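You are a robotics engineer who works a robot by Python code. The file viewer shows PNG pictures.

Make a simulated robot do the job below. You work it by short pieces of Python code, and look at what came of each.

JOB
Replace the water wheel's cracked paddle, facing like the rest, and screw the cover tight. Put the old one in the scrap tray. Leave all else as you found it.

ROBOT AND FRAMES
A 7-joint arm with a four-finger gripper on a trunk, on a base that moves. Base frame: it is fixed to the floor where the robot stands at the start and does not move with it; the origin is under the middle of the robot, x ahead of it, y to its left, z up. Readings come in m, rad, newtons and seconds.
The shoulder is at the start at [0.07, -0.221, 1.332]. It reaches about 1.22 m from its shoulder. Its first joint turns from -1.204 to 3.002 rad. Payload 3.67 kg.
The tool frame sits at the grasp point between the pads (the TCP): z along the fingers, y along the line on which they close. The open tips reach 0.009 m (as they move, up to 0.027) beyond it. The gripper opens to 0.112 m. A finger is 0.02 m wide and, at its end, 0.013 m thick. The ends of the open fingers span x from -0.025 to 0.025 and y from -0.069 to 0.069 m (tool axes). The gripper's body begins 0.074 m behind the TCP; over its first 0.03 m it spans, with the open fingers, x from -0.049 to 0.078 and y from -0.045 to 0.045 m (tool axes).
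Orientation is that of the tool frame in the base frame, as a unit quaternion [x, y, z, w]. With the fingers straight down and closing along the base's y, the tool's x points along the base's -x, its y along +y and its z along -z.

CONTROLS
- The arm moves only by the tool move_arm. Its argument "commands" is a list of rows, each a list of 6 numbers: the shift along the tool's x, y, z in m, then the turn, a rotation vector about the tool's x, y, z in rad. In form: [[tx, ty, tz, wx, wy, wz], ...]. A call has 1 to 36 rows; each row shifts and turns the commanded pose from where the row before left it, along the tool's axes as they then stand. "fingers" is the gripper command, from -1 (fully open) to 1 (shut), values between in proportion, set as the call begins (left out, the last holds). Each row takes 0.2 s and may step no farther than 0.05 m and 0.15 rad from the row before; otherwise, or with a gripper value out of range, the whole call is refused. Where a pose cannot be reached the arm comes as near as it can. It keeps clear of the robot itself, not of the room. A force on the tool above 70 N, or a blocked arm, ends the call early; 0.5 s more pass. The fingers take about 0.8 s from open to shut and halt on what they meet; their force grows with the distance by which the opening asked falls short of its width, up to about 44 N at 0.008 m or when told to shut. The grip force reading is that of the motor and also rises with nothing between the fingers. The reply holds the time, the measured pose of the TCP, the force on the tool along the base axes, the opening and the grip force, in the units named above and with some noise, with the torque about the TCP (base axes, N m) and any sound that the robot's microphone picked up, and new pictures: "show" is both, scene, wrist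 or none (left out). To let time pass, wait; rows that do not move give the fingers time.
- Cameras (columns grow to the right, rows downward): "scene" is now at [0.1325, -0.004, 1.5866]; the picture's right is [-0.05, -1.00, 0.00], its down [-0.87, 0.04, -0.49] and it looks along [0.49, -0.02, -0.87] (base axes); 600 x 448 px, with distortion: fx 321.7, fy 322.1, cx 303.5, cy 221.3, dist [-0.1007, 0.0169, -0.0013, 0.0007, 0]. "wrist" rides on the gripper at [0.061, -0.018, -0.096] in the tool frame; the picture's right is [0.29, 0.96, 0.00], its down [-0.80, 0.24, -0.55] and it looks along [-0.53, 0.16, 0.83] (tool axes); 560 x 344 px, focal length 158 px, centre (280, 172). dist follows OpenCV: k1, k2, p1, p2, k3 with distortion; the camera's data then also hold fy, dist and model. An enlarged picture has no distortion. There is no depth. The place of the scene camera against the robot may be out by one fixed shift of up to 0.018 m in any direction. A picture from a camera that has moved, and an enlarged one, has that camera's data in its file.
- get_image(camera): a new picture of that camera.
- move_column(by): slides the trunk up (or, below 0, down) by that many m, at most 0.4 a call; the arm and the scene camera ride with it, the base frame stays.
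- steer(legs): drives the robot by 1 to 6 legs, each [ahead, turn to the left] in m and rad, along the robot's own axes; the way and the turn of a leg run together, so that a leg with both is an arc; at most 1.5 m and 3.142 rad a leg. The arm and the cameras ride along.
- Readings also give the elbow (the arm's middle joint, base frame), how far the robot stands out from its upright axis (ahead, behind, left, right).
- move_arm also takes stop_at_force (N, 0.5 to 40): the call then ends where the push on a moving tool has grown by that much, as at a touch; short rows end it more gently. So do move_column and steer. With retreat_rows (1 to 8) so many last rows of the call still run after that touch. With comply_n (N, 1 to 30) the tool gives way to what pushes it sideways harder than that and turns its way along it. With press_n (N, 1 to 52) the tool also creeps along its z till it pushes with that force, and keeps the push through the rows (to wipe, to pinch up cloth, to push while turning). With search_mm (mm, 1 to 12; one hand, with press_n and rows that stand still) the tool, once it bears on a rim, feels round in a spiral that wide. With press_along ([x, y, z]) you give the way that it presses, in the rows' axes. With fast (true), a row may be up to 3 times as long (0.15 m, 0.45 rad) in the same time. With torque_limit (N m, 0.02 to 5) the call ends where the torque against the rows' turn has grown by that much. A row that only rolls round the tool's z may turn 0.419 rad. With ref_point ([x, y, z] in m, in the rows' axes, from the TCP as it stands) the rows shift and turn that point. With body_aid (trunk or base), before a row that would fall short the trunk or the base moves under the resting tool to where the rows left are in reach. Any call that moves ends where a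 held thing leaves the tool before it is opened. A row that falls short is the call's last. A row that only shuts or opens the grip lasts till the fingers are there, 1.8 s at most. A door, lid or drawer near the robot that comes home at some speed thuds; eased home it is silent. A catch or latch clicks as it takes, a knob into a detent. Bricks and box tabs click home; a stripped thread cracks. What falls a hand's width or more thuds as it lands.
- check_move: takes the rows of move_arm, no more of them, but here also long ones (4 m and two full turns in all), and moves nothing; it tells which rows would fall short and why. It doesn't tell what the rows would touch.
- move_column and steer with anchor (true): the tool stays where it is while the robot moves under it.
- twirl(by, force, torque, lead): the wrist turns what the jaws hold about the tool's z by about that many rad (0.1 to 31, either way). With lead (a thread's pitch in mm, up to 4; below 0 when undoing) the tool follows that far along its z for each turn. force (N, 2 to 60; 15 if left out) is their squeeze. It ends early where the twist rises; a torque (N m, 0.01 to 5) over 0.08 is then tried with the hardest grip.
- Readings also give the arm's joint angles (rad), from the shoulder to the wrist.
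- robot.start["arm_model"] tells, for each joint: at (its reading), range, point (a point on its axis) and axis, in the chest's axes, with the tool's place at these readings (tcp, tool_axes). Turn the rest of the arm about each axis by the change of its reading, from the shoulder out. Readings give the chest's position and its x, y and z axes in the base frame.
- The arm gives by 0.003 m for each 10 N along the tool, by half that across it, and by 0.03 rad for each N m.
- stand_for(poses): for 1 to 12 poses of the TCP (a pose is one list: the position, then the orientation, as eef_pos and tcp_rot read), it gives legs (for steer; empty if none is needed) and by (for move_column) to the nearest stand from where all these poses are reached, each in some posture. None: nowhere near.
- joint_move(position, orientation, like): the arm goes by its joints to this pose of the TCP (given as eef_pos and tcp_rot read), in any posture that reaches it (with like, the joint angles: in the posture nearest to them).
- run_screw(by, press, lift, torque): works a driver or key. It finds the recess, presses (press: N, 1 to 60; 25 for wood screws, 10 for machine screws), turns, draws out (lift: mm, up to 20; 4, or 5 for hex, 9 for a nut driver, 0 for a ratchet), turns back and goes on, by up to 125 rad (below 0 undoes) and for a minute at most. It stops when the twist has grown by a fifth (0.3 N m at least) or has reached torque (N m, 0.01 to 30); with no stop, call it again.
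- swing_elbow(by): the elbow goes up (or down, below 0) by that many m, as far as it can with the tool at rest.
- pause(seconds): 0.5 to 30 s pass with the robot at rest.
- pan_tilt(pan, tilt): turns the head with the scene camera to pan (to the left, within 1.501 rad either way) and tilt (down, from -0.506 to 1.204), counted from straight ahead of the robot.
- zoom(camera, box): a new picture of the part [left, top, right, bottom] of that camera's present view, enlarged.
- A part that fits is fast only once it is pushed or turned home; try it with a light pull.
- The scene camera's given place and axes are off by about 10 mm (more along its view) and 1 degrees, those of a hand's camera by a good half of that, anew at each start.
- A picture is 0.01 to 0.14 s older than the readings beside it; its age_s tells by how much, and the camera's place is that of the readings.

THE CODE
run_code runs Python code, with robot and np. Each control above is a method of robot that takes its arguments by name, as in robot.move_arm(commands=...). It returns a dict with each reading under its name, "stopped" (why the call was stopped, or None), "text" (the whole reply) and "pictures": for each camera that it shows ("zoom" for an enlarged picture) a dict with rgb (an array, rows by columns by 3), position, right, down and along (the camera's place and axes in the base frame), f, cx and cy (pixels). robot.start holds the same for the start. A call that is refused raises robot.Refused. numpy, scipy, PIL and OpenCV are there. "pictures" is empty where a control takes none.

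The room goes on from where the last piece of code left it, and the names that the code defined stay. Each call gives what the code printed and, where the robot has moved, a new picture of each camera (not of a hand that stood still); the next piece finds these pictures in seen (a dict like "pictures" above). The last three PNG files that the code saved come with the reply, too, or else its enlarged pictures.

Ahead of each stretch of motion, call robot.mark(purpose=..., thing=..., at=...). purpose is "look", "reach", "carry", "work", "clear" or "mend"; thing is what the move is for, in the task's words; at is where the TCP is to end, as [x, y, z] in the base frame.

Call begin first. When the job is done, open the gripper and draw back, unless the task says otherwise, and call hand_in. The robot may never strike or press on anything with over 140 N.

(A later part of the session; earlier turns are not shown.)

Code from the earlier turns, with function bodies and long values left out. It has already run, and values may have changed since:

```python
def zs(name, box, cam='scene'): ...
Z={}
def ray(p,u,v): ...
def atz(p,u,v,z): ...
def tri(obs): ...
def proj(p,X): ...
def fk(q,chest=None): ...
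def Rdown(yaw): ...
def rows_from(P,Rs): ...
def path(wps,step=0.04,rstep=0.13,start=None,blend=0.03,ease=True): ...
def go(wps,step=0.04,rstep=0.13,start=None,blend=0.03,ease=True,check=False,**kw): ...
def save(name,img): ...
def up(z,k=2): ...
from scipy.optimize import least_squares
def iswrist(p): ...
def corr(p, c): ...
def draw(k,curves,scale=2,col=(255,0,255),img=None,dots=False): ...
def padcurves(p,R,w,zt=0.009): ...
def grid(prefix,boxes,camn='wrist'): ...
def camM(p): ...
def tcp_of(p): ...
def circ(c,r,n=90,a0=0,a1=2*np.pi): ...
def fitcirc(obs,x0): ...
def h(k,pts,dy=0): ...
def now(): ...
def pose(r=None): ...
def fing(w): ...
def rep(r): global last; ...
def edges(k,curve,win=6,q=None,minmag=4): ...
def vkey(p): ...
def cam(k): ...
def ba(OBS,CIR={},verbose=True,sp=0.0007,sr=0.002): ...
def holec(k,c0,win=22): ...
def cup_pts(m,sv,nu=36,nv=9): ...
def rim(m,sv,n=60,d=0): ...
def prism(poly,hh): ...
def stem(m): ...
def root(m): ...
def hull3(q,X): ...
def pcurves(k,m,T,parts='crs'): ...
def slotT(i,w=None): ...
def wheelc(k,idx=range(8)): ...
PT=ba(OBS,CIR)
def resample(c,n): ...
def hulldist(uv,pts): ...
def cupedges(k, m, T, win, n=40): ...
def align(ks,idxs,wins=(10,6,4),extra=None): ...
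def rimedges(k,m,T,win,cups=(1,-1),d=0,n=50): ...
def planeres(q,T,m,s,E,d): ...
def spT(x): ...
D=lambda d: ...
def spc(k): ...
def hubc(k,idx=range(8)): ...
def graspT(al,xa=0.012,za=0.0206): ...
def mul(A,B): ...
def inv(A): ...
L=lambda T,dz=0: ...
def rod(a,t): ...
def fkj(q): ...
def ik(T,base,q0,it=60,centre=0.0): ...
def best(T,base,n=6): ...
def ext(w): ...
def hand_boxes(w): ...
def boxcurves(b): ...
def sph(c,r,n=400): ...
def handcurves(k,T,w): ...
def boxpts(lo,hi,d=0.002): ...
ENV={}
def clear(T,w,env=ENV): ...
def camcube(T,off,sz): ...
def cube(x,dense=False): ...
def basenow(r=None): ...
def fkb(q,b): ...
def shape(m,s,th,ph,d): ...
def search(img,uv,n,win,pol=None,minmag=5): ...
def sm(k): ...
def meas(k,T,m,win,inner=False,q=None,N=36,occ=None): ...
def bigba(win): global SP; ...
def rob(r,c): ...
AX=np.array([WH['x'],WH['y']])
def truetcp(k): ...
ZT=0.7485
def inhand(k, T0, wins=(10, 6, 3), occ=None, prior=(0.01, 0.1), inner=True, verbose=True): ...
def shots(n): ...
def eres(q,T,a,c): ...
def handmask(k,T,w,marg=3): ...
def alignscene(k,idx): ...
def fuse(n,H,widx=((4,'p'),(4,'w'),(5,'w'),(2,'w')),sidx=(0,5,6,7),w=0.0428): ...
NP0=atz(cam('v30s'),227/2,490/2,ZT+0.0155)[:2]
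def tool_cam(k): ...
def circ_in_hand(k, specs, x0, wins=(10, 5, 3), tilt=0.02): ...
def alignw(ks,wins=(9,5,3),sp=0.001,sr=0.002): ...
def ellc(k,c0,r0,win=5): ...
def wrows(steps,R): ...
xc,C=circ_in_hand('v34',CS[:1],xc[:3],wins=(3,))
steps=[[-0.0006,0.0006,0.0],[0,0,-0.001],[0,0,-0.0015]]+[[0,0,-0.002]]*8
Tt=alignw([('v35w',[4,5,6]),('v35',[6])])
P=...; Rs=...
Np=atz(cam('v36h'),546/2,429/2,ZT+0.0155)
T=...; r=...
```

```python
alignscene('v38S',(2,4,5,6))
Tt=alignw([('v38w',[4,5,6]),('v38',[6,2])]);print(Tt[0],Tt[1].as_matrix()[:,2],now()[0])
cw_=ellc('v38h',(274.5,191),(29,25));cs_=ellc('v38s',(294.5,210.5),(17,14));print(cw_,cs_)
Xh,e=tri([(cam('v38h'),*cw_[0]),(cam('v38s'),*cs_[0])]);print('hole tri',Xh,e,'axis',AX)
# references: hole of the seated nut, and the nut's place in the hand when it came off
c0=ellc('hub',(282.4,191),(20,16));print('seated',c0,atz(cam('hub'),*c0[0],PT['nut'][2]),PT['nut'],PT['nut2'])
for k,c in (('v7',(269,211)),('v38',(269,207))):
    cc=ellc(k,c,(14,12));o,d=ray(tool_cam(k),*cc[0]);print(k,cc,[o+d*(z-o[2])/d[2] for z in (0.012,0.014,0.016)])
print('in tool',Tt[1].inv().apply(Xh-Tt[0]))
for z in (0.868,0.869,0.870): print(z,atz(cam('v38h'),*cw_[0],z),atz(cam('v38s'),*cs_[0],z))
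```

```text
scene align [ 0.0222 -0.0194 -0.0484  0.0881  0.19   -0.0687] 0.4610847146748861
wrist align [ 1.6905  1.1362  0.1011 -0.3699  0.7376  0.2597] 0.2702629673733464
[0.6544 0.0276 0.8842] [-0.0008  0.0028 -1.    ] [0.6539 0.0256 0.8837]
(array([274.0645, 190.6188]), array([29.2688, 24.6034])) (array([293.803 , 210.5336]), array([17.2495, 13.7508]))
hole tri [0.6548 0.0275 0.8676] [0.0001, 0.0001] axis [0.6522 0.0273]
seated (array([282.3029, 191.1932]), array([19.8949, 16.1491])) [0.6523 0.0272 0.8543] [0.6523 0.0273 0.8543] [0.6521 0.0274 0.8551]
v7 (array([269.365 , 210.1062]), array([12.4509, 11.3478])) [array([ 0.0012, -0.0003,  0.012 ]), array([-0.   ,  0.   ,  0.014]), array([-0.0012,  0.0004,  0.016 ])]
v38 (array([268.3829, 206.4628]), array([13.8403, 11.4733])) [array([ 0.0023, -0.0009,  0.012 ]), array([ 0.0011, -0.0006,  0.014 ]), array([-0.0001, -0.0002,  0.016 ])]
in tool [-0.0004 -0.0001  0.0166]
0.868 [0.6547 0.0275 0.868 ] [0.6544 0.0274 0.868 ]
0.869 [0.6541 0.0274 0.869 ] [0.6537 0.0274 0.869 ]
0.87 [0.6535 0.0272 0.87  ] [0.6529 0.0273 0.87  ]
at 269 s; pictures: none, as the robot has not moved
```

```python
steps=[[-0.0014,-0.0002,-0.0005],[-0.0008,0,-0.001],[0,0,-0.001]]+[[0,0,-0.001]]*7
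robot.mark(purpose='carry',thing='cover nut',at=[*AX,0.878])
r=rep(robot.move_arm(commands=wrows(steps,Tt[1]),stop_at_force=3,show='none'))
def nutshots(n):
    Z[n]=zs('a',[205,95,365,215],'wrist');Z[n+'w']=zs('a',[180,20,390,160],'wrist');Z[n+'h']=zs('a',[235,135,329,193],'wrist');Z[n+'s']=zs('a',[262,160,308,200],'scene');Z[n+'S']=zs('a',[245,150,325,230],'scene')
nutshots('v39')
alignscene('v39S',(2,4,5,6))
Tt=alignw([('v39w',[4,5,6]),('v39',[6,2])]);print(Tt[0],Tt[1].as_matrix()[:,2])
cw_=ellc('v39h',cw_[0],(29,25));Xp=Tt[0]+Tt[1].apply([-0.0003,-0.0001,0.0163]);cs_=ellc('v39s',proj(cam('v39s'),Xp)[0],(17,14));print(cw_,cs_)
print('hole tri',tri([(cam('v39h'),*cw_[0]),(cam('v39s'),*cs_[0])]),Xp)
save('b.png',up(Z['v39h']));save('c.png',up(Z['v39s']))
```

```text
t 271.0 pos [0.6522 0.0266 0.8792] read [0.6509, 0.0269, 0.8795] z [ 0.0008 -0.001  -1.    ] x [-1.     -0.0053 -0.0008] 
 F [0.5, -0.6, 0.2] M [-0.03, -0.05, 0.02] w 0.0269 gf 21.3 stop stopped in row 7: the force on the tool changed by as much as was asked; the commanded pose now lies on the row's line, as far along as the tool got q [1.881, 0.162, 0.677, 1.82, 1.752, 0.703, -1.71]
scene align [ 0.0328 -0.0182 -0.0603  0.0816  0.2265 -0.0583] 0.4572803648175555
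wrist align [ 1.104  -0.3035 -0.128   0.5401  0.507   0.7001] 0.2939070724314067
[0.6515 0.0276 0.8791] [ 0.     -0.0004 -1.    ]
(array([274.0475, 190.695 ]), array([29.2204, 24.6043])) (array([295.9627, 232.9859]), array([17.177 , 13.8573]))
hole tri (array([0.6514, 0.0273, 0.8633]), [0.0002, 0.0002]) [0.6518 0.0275 0.8628]
at 271 s; pictures: scene, wrist, b.png, c.png
```

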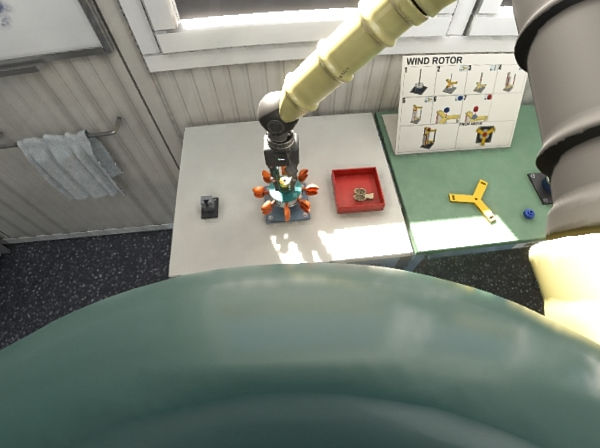

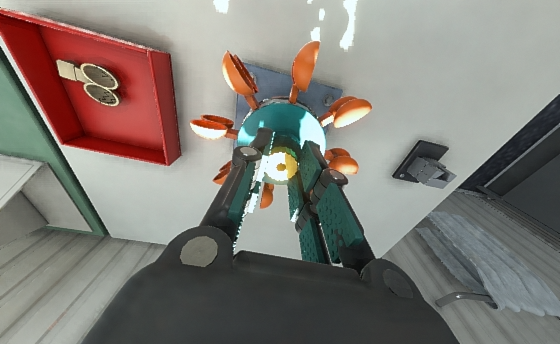

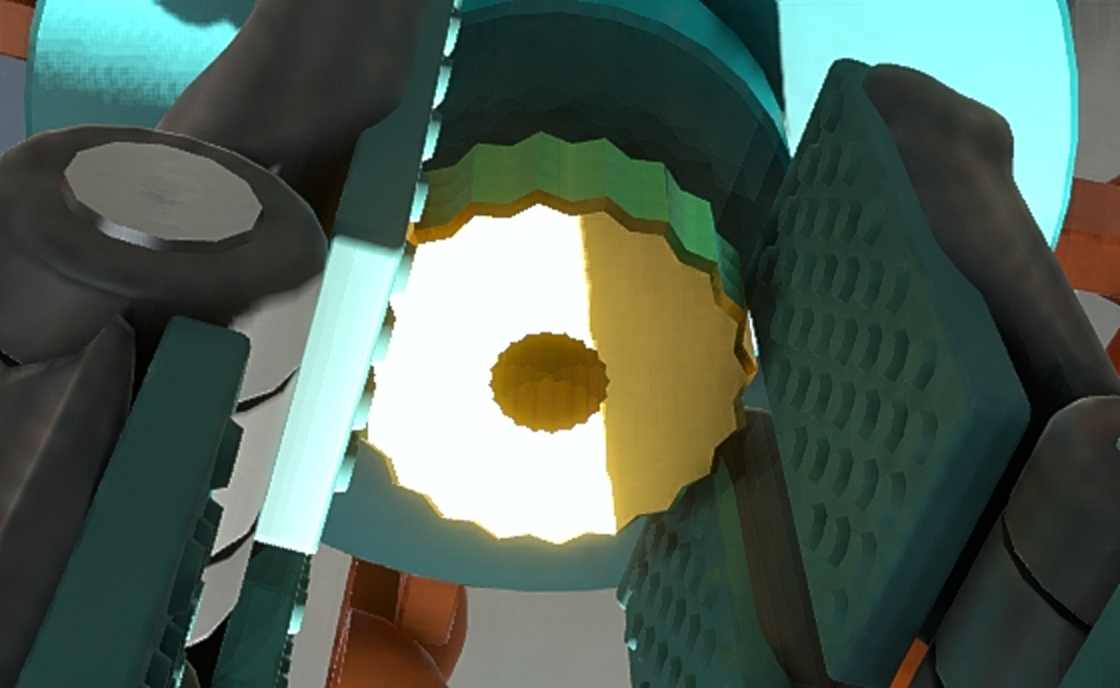

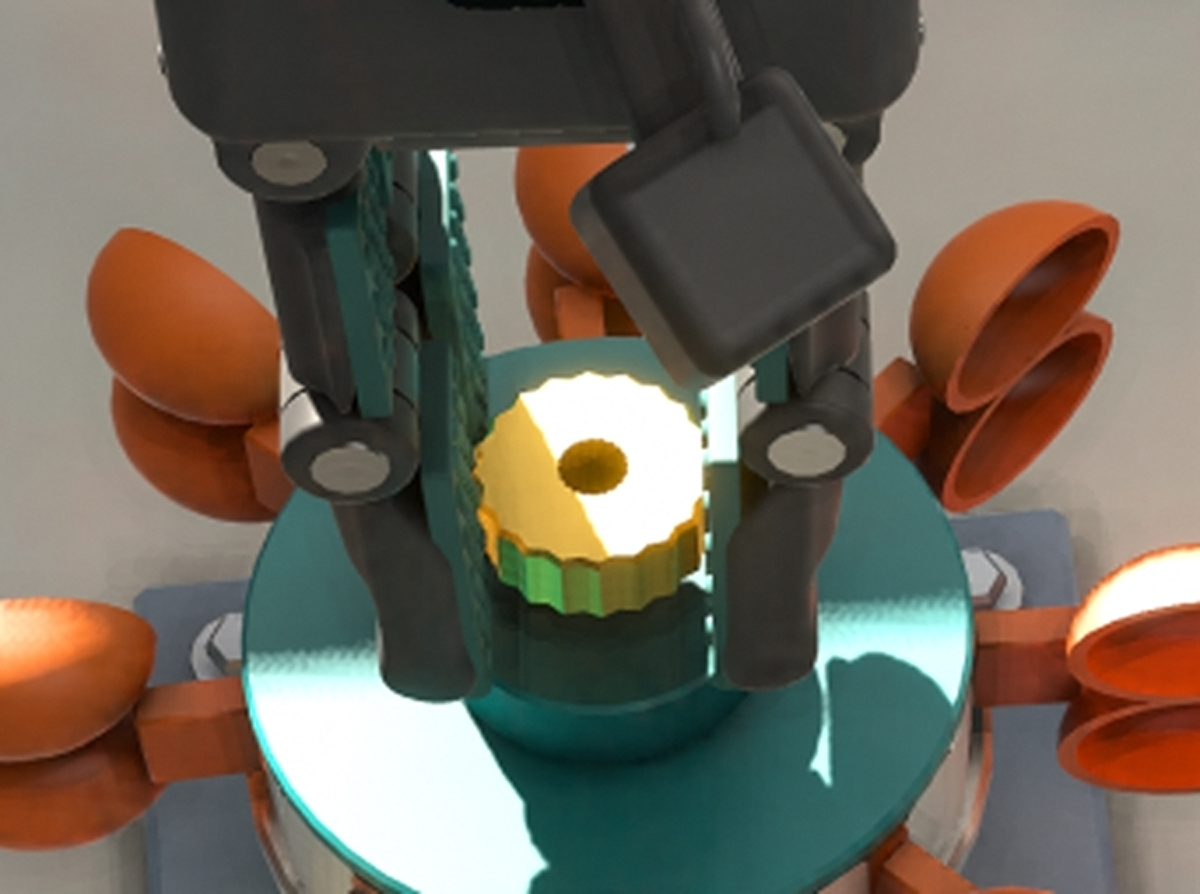

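```python
robot.mark(purpose='work',thing='cover nut',at=[*AX,0.877])
sh=Tt[1].inv().apply([0.0004,-0.0001,0])
rows=[[float(sh[0]),float(sh[1]),0,0,0,0.1]]+[[0,0,0,0,0,0.3]]*14
r=rep(robot.move_arm(commands=rows,press_n=4,torque_limit=0.35,show='none'));print(r['text'])
nutshots('v40')
alignscene('v40S',(2,4,5,6))
def nutz(n):
    T=now();im=Z[n+'s']
    save('c.png',up(im))
save('b.png',up(Z['v40h']));save('c.png',up(Z['v40s']))
```

```text
t 274.8 pos [0.6523 0.0271 0.8763] read [0.6528, 0.026, 0.8766] z [ 0.0069 -0.0029 -1.    ] x [ 0.3997 -0.9166  0.0054] 
 F [5.0, -2.4, 4.6] M [-0.06, 0.01, 0.06] w 0.0269 gf 21.5 stop None q [2.093, -0.26, 0.272, 1.82, 2.705, 0.274, 1.946]
time: 274.8
eef_pos: [0.6528, 0.026, 0.8766]
tcp_rot: [0.836, -0.549, 0.003, -0.001]
force: [5.0, -2.4, 4.6]
moment: [-0.06, 0.01, 0.06]
gripper_width: 0.0269
grip_force: 21.5
joint angles: [2.093, -0.26, 0.272, 1.82, 2.705, 0.274, 1.946]
elbow: [0.5229, -0.0754, 1.5534]
joints allow a turn about the tool's z of: [1.047, -5.585]
trunk travel left (down, up): [-0.78, 0.06]
robot x, y, heading: [0.0009, 0.0018, 0.005]
stands out: [0.718, 0.28, 0.3, 0.304]
chest position: [-0.0007, -0.0003, 1.3309]
chest axes: [[1.0, 0.0051, -0.0003], [-0.0051, 1.0, 0.0002], [0.0003, -0.0002, 1.0]]
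head pan, tilt: [-0.049, 1.056]
scene align [ 0.0131 -0.0104 -0.0303  0.0694  0.1625 -0.1343] 0.4621494386453073
at 275 s; pictures: scene, wrist, b.png, c.png
```

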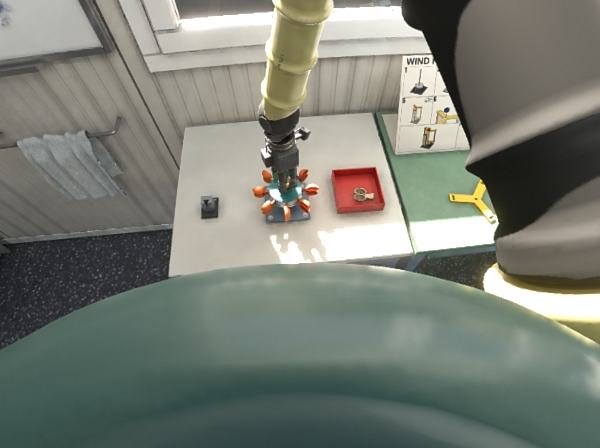

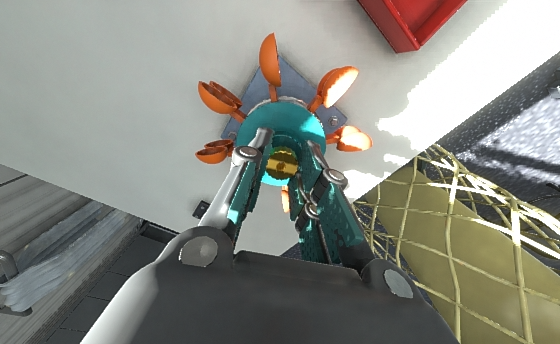

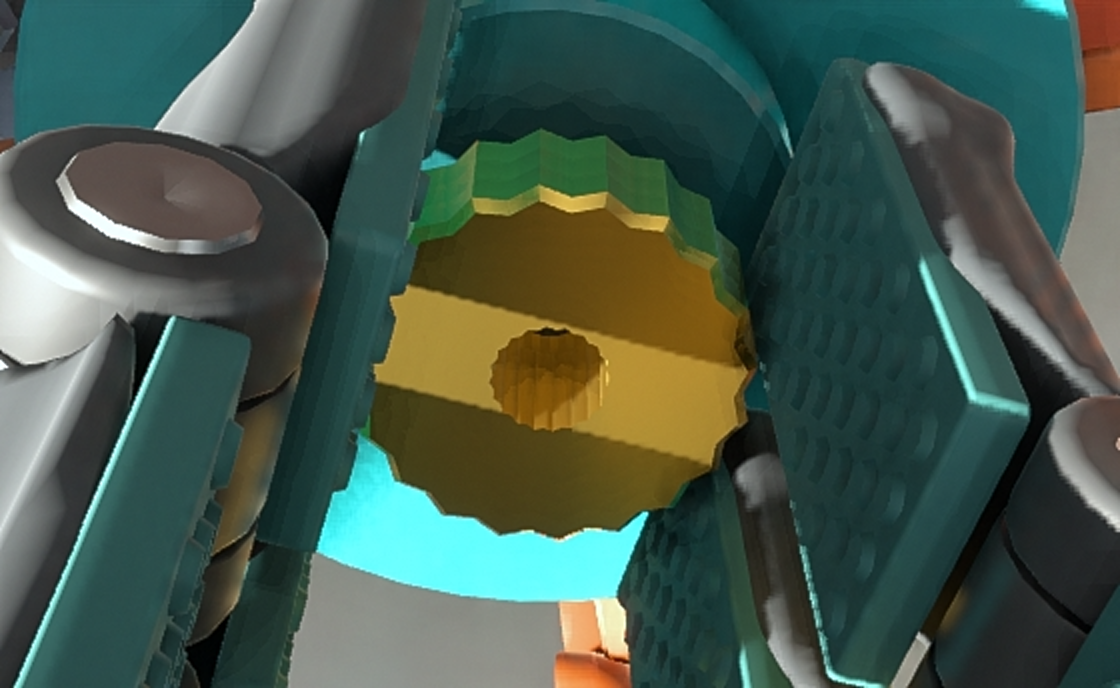

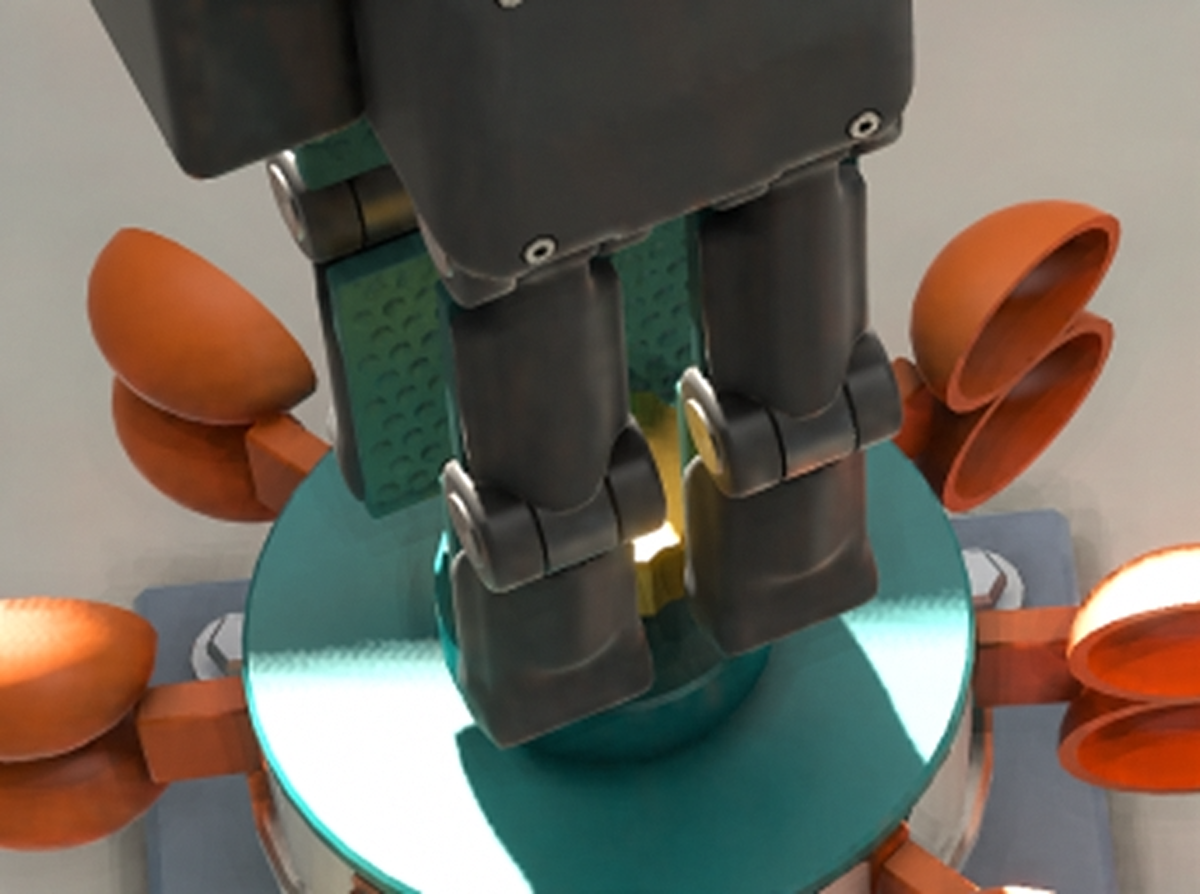

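```python
robot.mark(purpose='work',thing='cover nut',at=[*AX,0.870])
r=rep(robot.twirl(by=31,force=20,torque=0.3,lead=1.25));print(r['text'])
nutshots('v41')
save('b.png',up(Z['v41h']));save('c.png',up(Z['v41s']))
```

```text
t 339.2 pos [0.6529 0.028  0.8712] read [0.6528, 0.026, 0.8721] z [-0.0114  0.0108 -0.9999] x [-0.2922 -0.9563 -0.007 ] 
 F [0.0, 0.7, 0.4] M [0.03, 0.02, 0.01] w 0.0407 gf 0.0 stop None q [2.032, -0.105, 0.396, 1.81, 2.257, 0.386, 3.0]
time: 339.2
eef_pos: [0.6528, 0.026, 0.8721]
tcp_rot: [-0.594, 0.804, 0.007, -0.002]
force: [0.0, 0.7, 0.4]
mean force: [0.05, -0.15, -0.55]
moment: [0.03, 0.02, 0.01]
gripper_width: 0.0407
grip_force: 0.0
joint angles: [2.032, -0.105, 0.396, 1.81, 2.257, 0.386, 3.0]
elbow: [0.5486, -0.1527, 1.529]
trunk travel left (down, up): [-0.78, 0.06]
robot x, y, heading: [0.0009, 0.0018, 0.005]
stands out: [0.718, 0.28, 0.3, 0.3]
chest position: [0.0001, -0.0004, 1.331]
chest axes: [[1.0, 0.0052, -0.0002], [-0.0052, 1.0, 0.0001], [0.0002, -0.0001, 1.0]]
head pan, tilt: [-0.049, 1.056]
fingers rolled: 19.548
strokes: 7
at 339 s; pictures: scene, wrist, b.png, c.png
```

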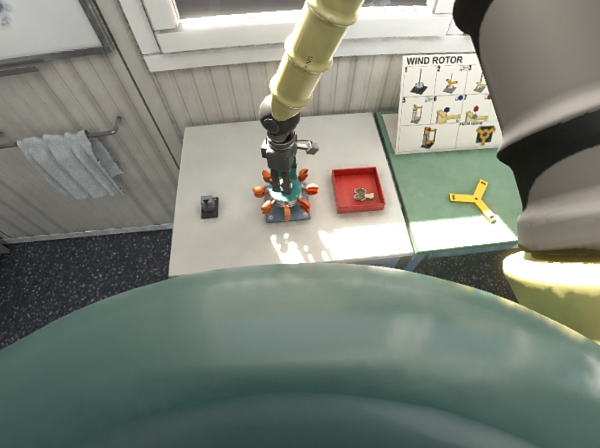

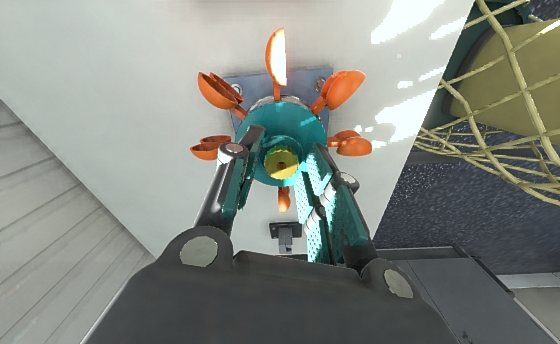

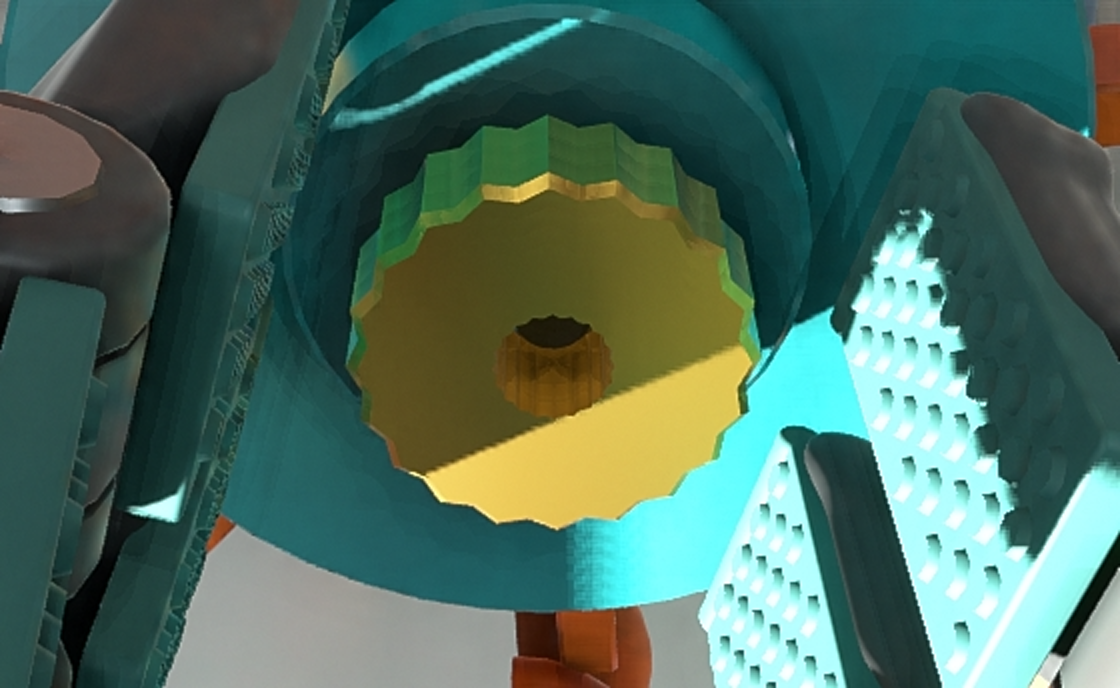

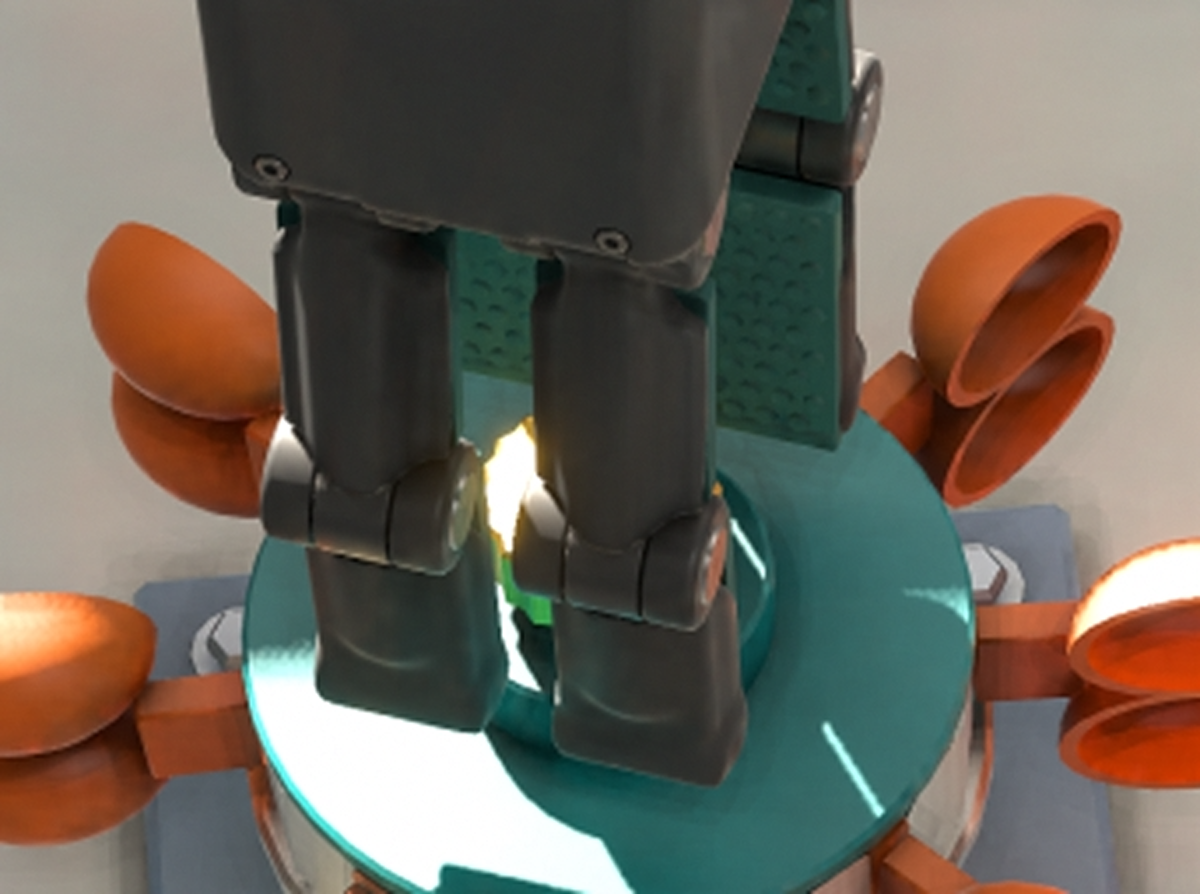

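```python
def nutheight(n,idx,c0):
    Tt=alignw([(n+'w',idx)]);c=ellc(n+'h',c0,(29,25));o,d=ray(cam(n+'h'),*c[0]);t=((AX-o[:2])@d[:2])/(d[:2]@d[:2]);print('nut top',o+d*t,'tcp',Tt[0]);return Tt
nutheight('v41',[5,6,7],(277,183))
r=rep(robot.twirl(by=31,force=20,torque=0.3,lead=1.25));print(r['text'])
nutshots('v42')
save('b.png',up(Z['v42h']));save('c.png',up(Z['v42s']))
```

```text
wrist align [ 0.5976  0.9154 -0.6899 -0.1956  0.5392  0.0142] 0.20337945188738474
nut top [0.6519 0.0273 0.8565] tcp [0.6523 0.0284 0.8723]
t 379.8 pos [0.6535 0.0264 0.8707] read [0.6527, 0.0271, 0.8699] z [-0.0189  0.0052 -0.9998] x [ 0.9174  0.3976 -0.0153] 
 F [0.2, -0.5, -0.1] M [0.01, -0.03, 0.0] w 0.0407 gf 0.1 stop the twist at the wrist rose to the torque asked for q [1.84, 0.195, 0.717, 1.801, 1.742, 0.745, 0.998]
time: 379.8
eef_pos: [0.6527, 0.0271, 0.8699]
tcp_rot: [0.979, 0.203, -0.009, -0.004]
force: [0.2, -0.5, -0.1]
mean force: [-0.38, 0.29, 0.05]
moment: [0.01, -0.03, 0.0]
gripper_width: 0.0407
grip_force: 0.1
joint angles: [1.84, 0.195, 0.717, 1.801, 1.742, 0.745, 0.998]
elbow: [0.5785, -0.2953, 1.4413]
trunk travel left (down, up): [-0.779, 0.061]
robot x, y, heading: [0.0009, 0.0018, 0.005]
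stands out: [0.729, 0.28, 0.3, 0.383]
chest position: [0.0002, -0.0006, 1.3309]
chest axes: [[1.0, 0.0052, -0.0002], [-0.0052, 1.0, 0.0002], [0.0002, -0.0002, 1.0]]
head pan, tilt: [-0.049, 1.056]
fingers rolled: 8.098
strokes: 5
stopped: the twist at the wrist rose to the torque asked for
at 380 s; pictures: scene, wrist, b.png, c.png
```

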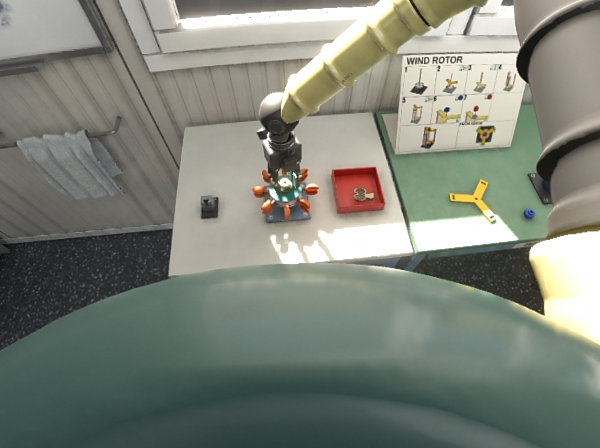

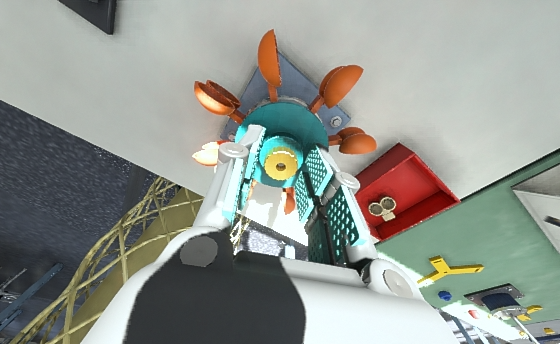

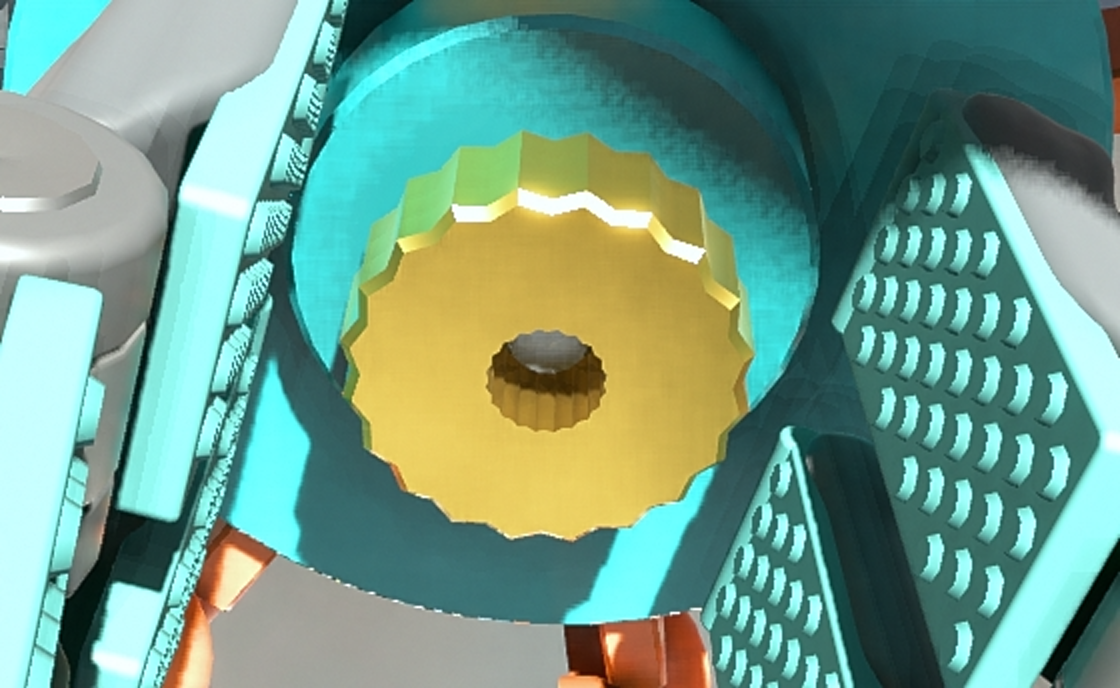

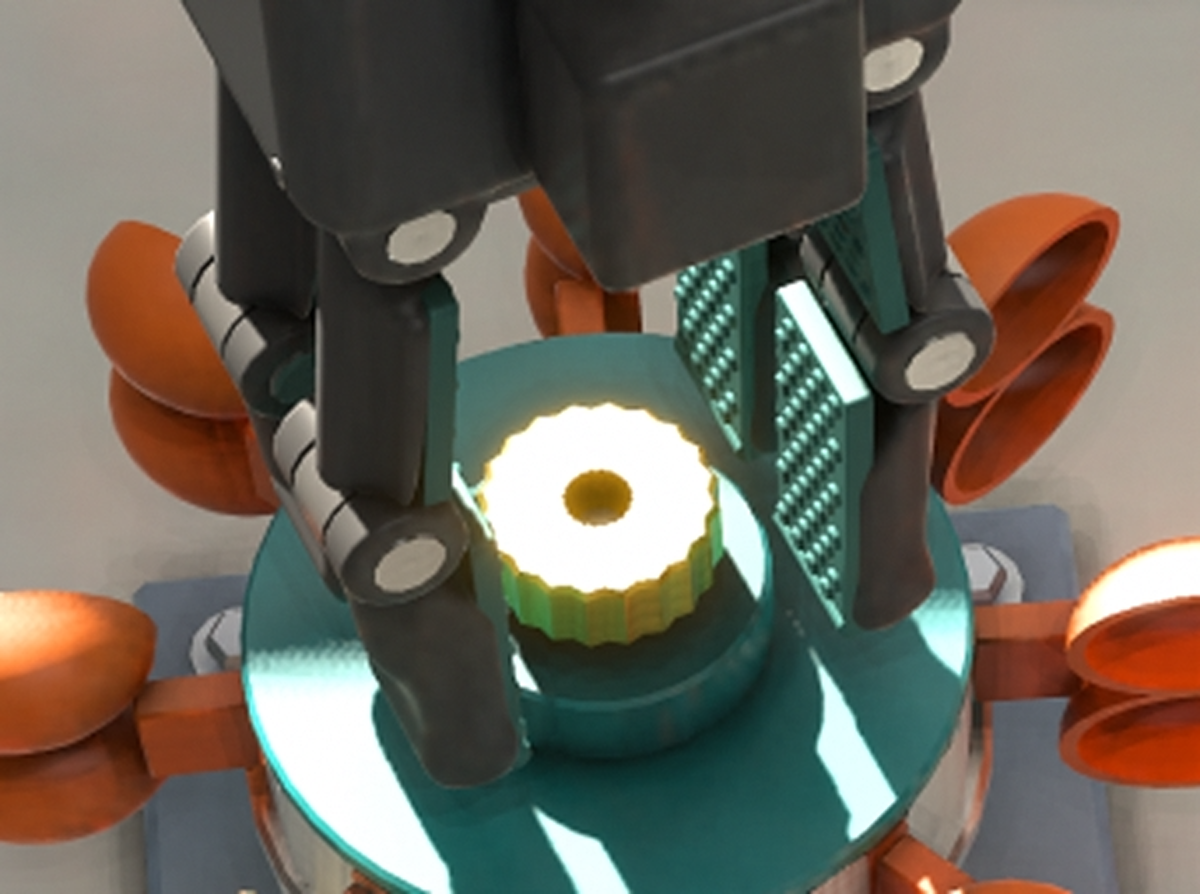

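```python
Z['v42hub']=zs('a',[262,168,308,202],'scene')
def hole_vs_cover(k,Skey,idx):
    alignscene(Skey,idx)
    c=ellc(k,proj(cam(k),[*AX,0.8543])[0],(20,16));o,d=ray(cam(k),*c[0]);t=((AX-o[:2])@d[:2])/(d[:2]@d[:2]);X=o+d*t
    E=edges(k,circ([*AX,0.8272],0.0456,40,np.radians(115),np.radians(150)),win=5)+edges(k,circ([*AX,0.8272],0.0456,40,np.radians(205),np.radians(260)),win=5)
    s=least_squares(lambda x:[np.hypot(*(atz(cam(k),u,v,x[0])[:2]-AX))-0.0456 for _,u,v in E],[0.827],loss='cauchy',f_scale=0.0002,x_scale=0.001)
    print(k,'nut top',X,'cover edge z',s.x)
hole_vs_cover('hub','s_wheel',(2,4,5,6));hole_vs_cover('v4hub','v4s',(2,4,5,6));hole_vs_cover('v42hub','v42S',(2,4,5,6))
nutheight('v42',[1,0,7],(273,190))
save('a.png',np.vstack([up(Z['hub']),up(Z['v42hub'])]))
```

```text
scene align [ 0.0547  0.0064 -0.0088 -0.0382  0.3224 -0.0476] 0.44708003759923304
hub nut top [0.6522 0.027  0.8543] cover edge z [0.8286]
scene align [ 0.0312  0.0098  0.0189 -0.073   0.2431 -0.1423] 0.4399029944656816
v4hub nut top [0.6522 0.0272 0.8549] cover edge z [0.8259]
scene align [ 0.035   0.0322 -0.0707 -0.0902  0.2019 -0.1859] 0.43113492786748686
v42hub nut top [0.6522 0.0272 0.8541] cover edge z [0.8287]
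wrist align [-0.7689  0.0281  1.025  -0.2888  0.0852 -0.9177] 0.15953376152326582
nut top [0.6522 0.0273 0.8546] tcp [0.6525 0.0266 0.8699]
at 380 s; pictures: a.png
```

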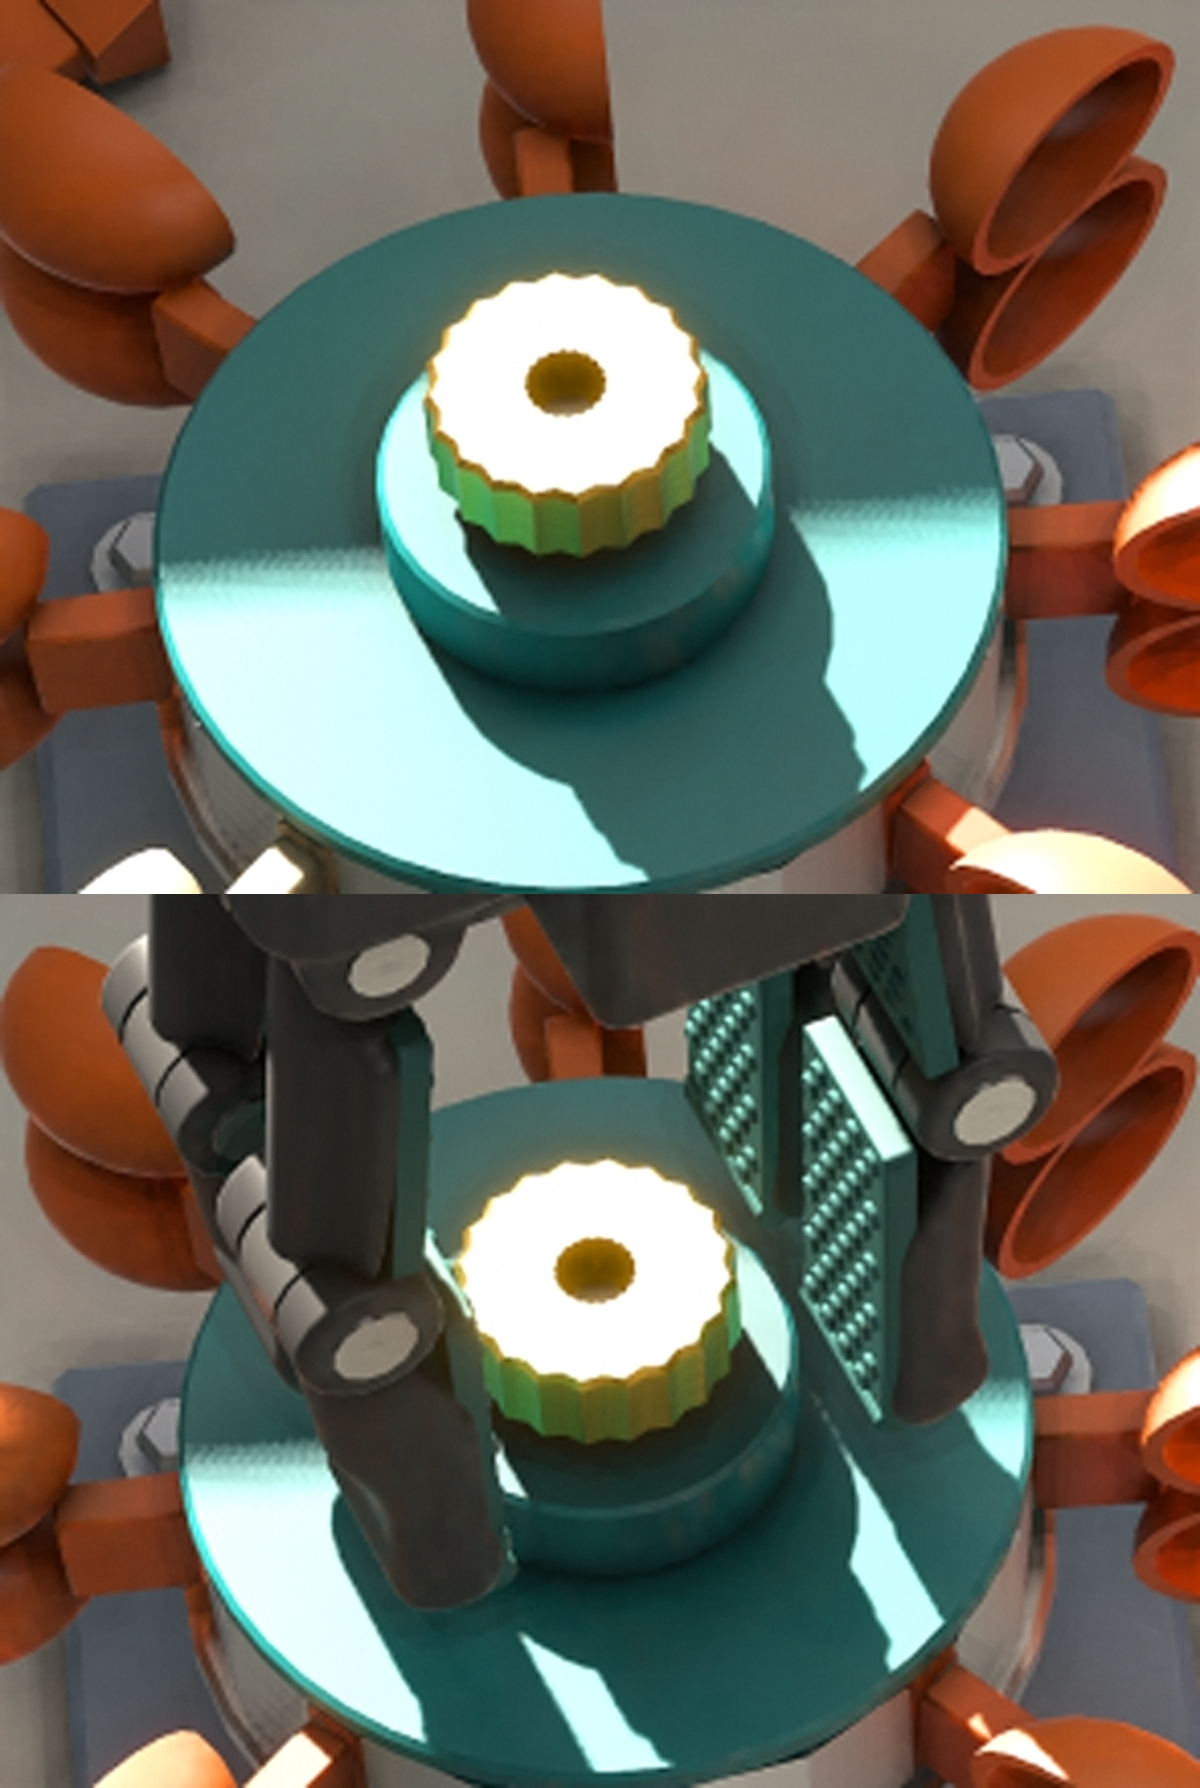

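```python
robot.mark(purpose='work',thing='cover nut',at=[*AX,0.870])
r=rep(robot.move_arm(commands=[[0]*6],fingers=1.0,show='none'))
Z['v43h']=zs('a',[235,135,329,193],'wrist');Ta=now();qa=r['joint angles'][6]
r=rep(robot.move_arm(commands=[[0,0,0,0,0,0.02]]*30,torque_limit=0.5,show='none'));print(r['text'])
Tb=now();print('turned',(Ta[1].inv()*Tb[1]).as_rotvec(),r['joint angles'][6]-qa)
Z['v44h']=zs('a',[235,135,329,193],'wrist')
save('a.png',np.vstack([up(Z['v43h']),up(Z['v44h'])]))
```

```text
t 380.4 pos [0.6535 0.0267 0.8707] read [0.6527, 0.0273, 0.8697] z [-0.0189  0.0062 -0.9998] x [ 0.9162  0.4003 -0.0149] 
 F [-0.8, 1.3, 0.4] M [0.0, 0.03, 0.09] w 0.0272 gf 44.4 stop None q [1.84, 0.195, 0.717, 1.801, 1.742, 0.745, 0.995]
t 381.5 pos [0.6518 0.0267 0.8703] read [0.6525, 0.0273, 0.8698] z [-0.0177  0.0039 -0.9998] x [ 0.9252  0.3792 -0.0149] 
 F [-2.4, 1.7, 1.2] M [-0.3, -0.03, 0.09] w 0.0272 gf 43.8 stop stopped in row 3: the torque grew by the amount asked; the commanded pose is now the measured one q [1.841, 0.194, 0.716, 1.801, 1.742, 0.744, 1.021]
time: 381.5
eef_pos: [0.6525, 0.0273, 0.8698]
tcp_rot: [0.981, 0.194, -0.009, -0.003]
force: [-2.4, 1.7, 1.2]
moment: [-0.3, -0.03, 0.09]
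gripper_width: 0.0272
grip_force: 43.8
joint angles: [1.841, 0.194, 0.716, 1.801, 1.742, 0.744, 1.021]
elbow: [0.5746, -0.2969, 1.4442]
joints allow a turn about the tool's z of: [2.618, -4.014]
trunk travel left (down, up): [-0.779, 0.061]
robot x, y, heading: [0.0008, 0.0018, 0.005]
stands out: [0.729, 0.28, 0.3, 0.382]
chest position: [-0.0, -0.0005, 1.331]
chest axes: [[1.0, 0.0052, -0.0001], [-0.0052, 1.0, 0.0001], [0.0001, -0.0001, 1.0]]
head pan, tilt: [-0.049, 1.056]
stopped in row 3: the torque grew by the amount asked; the commanded pose is now the measured one
turned [-0.0025  0.0002  0.0229] 0.025999999999999912
at 381 s; pictures: scene, wrist, a.png
```

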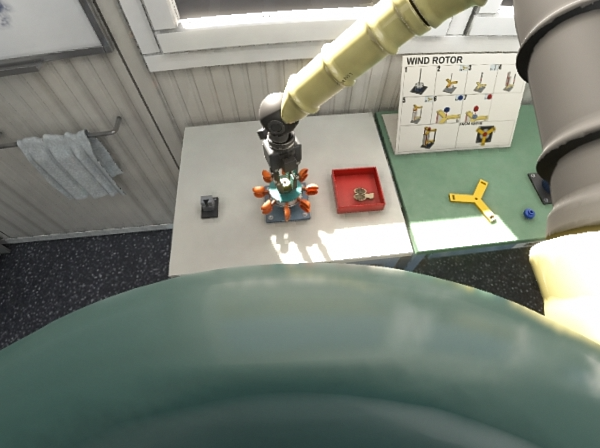

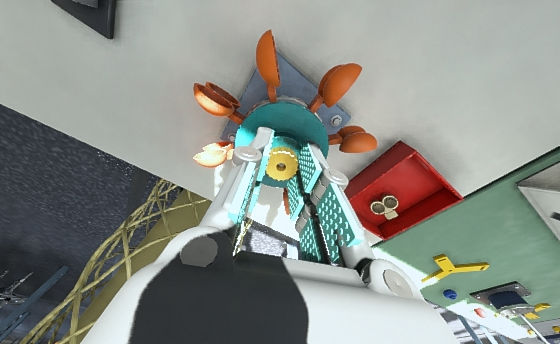

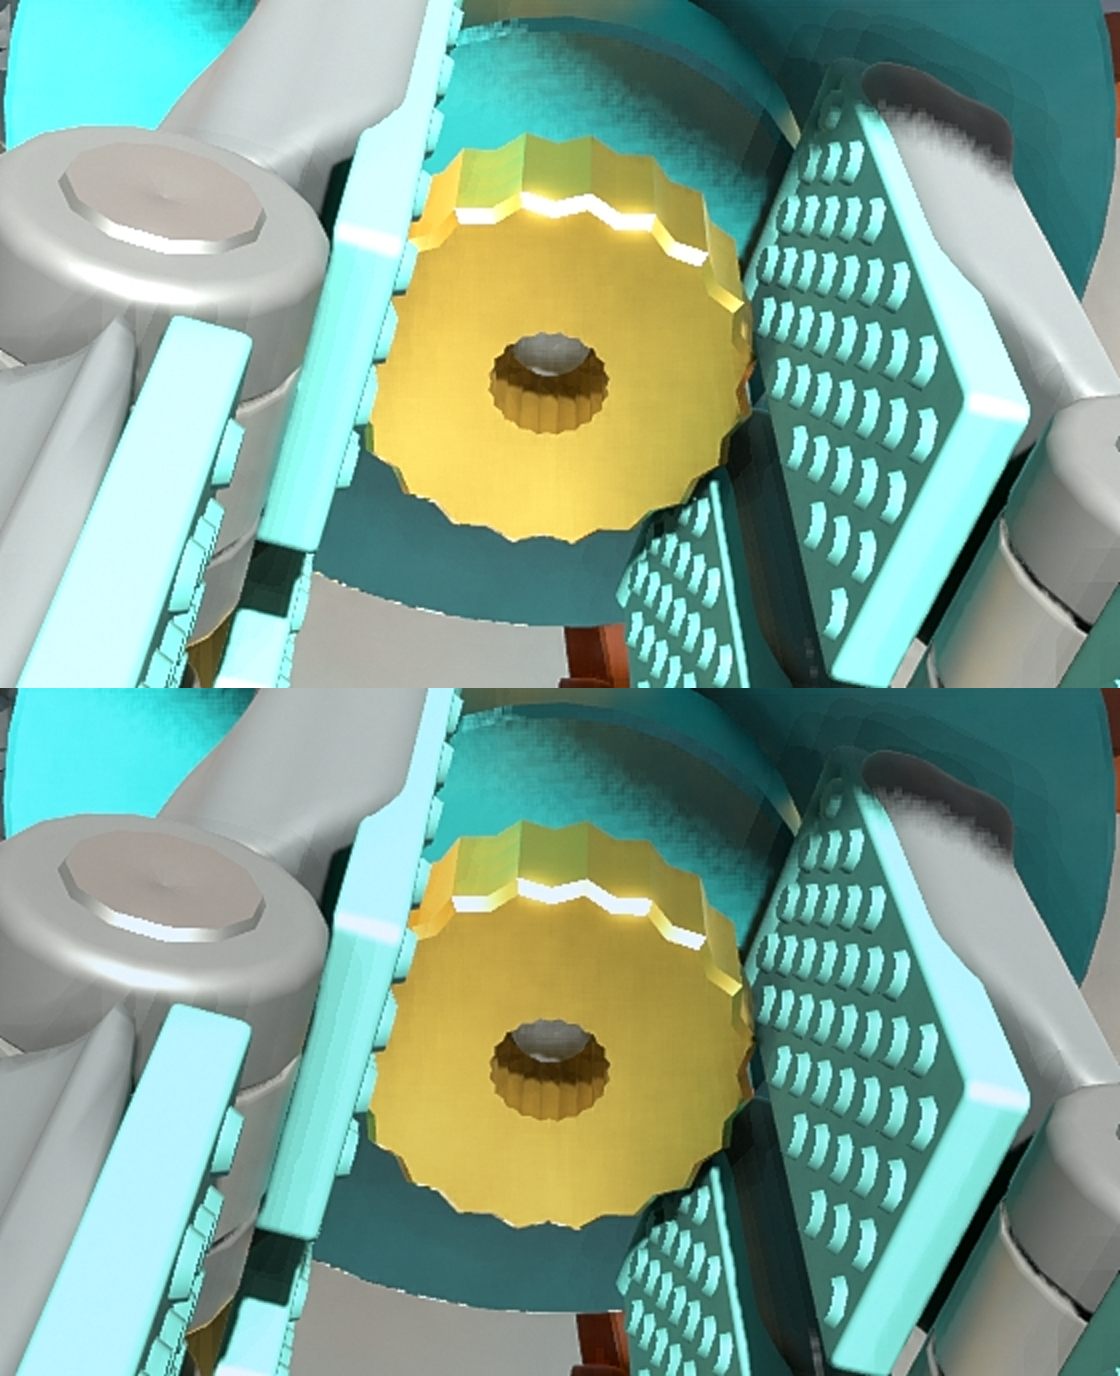

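```python
T=now()
end=[0.56,-0.10,1.02]
robot.mark(purpose='clear',thing='cover nut',at=end)
P,Rs=path([([*T[0][:2],0.93],T[1]),(end,T[1])],step=0.035,blend=0.03,start=(T[0]+[0,0,0.002],T[1]))
r=rep(robot.move_arm(commands=[[0]*6,[0,0,-0.002,0,0,0]]+rows_from(P,Rs),fingers=-1.0,show='none'));print(r['text'])
Z['fS']=zs('a',[240,150,330,230],'scene');Z['fA']=zs('a',[170,130,410,280],'scene');Z['fw']=robot.get_image(camera='wrist')['pictures']['wrist']
u,v=proj(cam('fw'),[*AX,0.82])[0];print(u,v)
Z['fwz']=zs('a',[int(max(0,u-90)),int(max(0,v-65)),int(min(560,u+90)),int(max(0,v-65))+130],'wrist')
save('a.png',up(Z['fS']));save('b.png',up(Z['fA']));save('c.png',up(Z['fwz']))
```

```text
t 385.3 pos [ 0.5604 -0.1011  1.0202] read [0.5611, -0.1016, 1.0209] z [-0.0185  0.0035 -0.9998] x [ 0.9246  0.3805 -0.0158] 
 F [0.0, 0.2, 0.5] M [0.01, -0.03, -0.01] w 0.1116 gf 0.0 stop None q [2.166, 0.489, 0.66, 2.211, 1.738, 0.808, 1.016]
time: 385.3
eef_pos: [0.5611, -0.1016, 1.0209]
tcp_rot: [0.981, 0.194, -0.009, -0.002]
force: [0.0, 0.2, 0.5]
moment: [0.01, -0.03, -0.01]
gripper_width: 0.1116
grip_force: 0.0
joint angles: [2.166, 0.489, 0.66, 2.211, 1.738, 0.808, 1.016]
elbow: [0.4781, -0.4443, 1.5712]
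joints allow a turn about the tool's z of: [2.793, -4.014]
trunk travel left (down, up): [-0.779, 0.061]
robot x, y, heading: [0.0008, 0.0018, 0.005]
stands out: [0.637, 0.28, 0.3, 0.54]
chest position: [-0.0001, -0.0009, 1.331]
chest axes: [[1.0, 0.0052, 0.0], [-0.0052, 1.0, 0.0005], [0.0, -0.0005, 1.0]]
head pan, tilt: [-0.049, 1.056]
251.63799328627698 -10.004087819511739
at 385 s; pictures: scene, wrist, a.png, b.png, c.png
```

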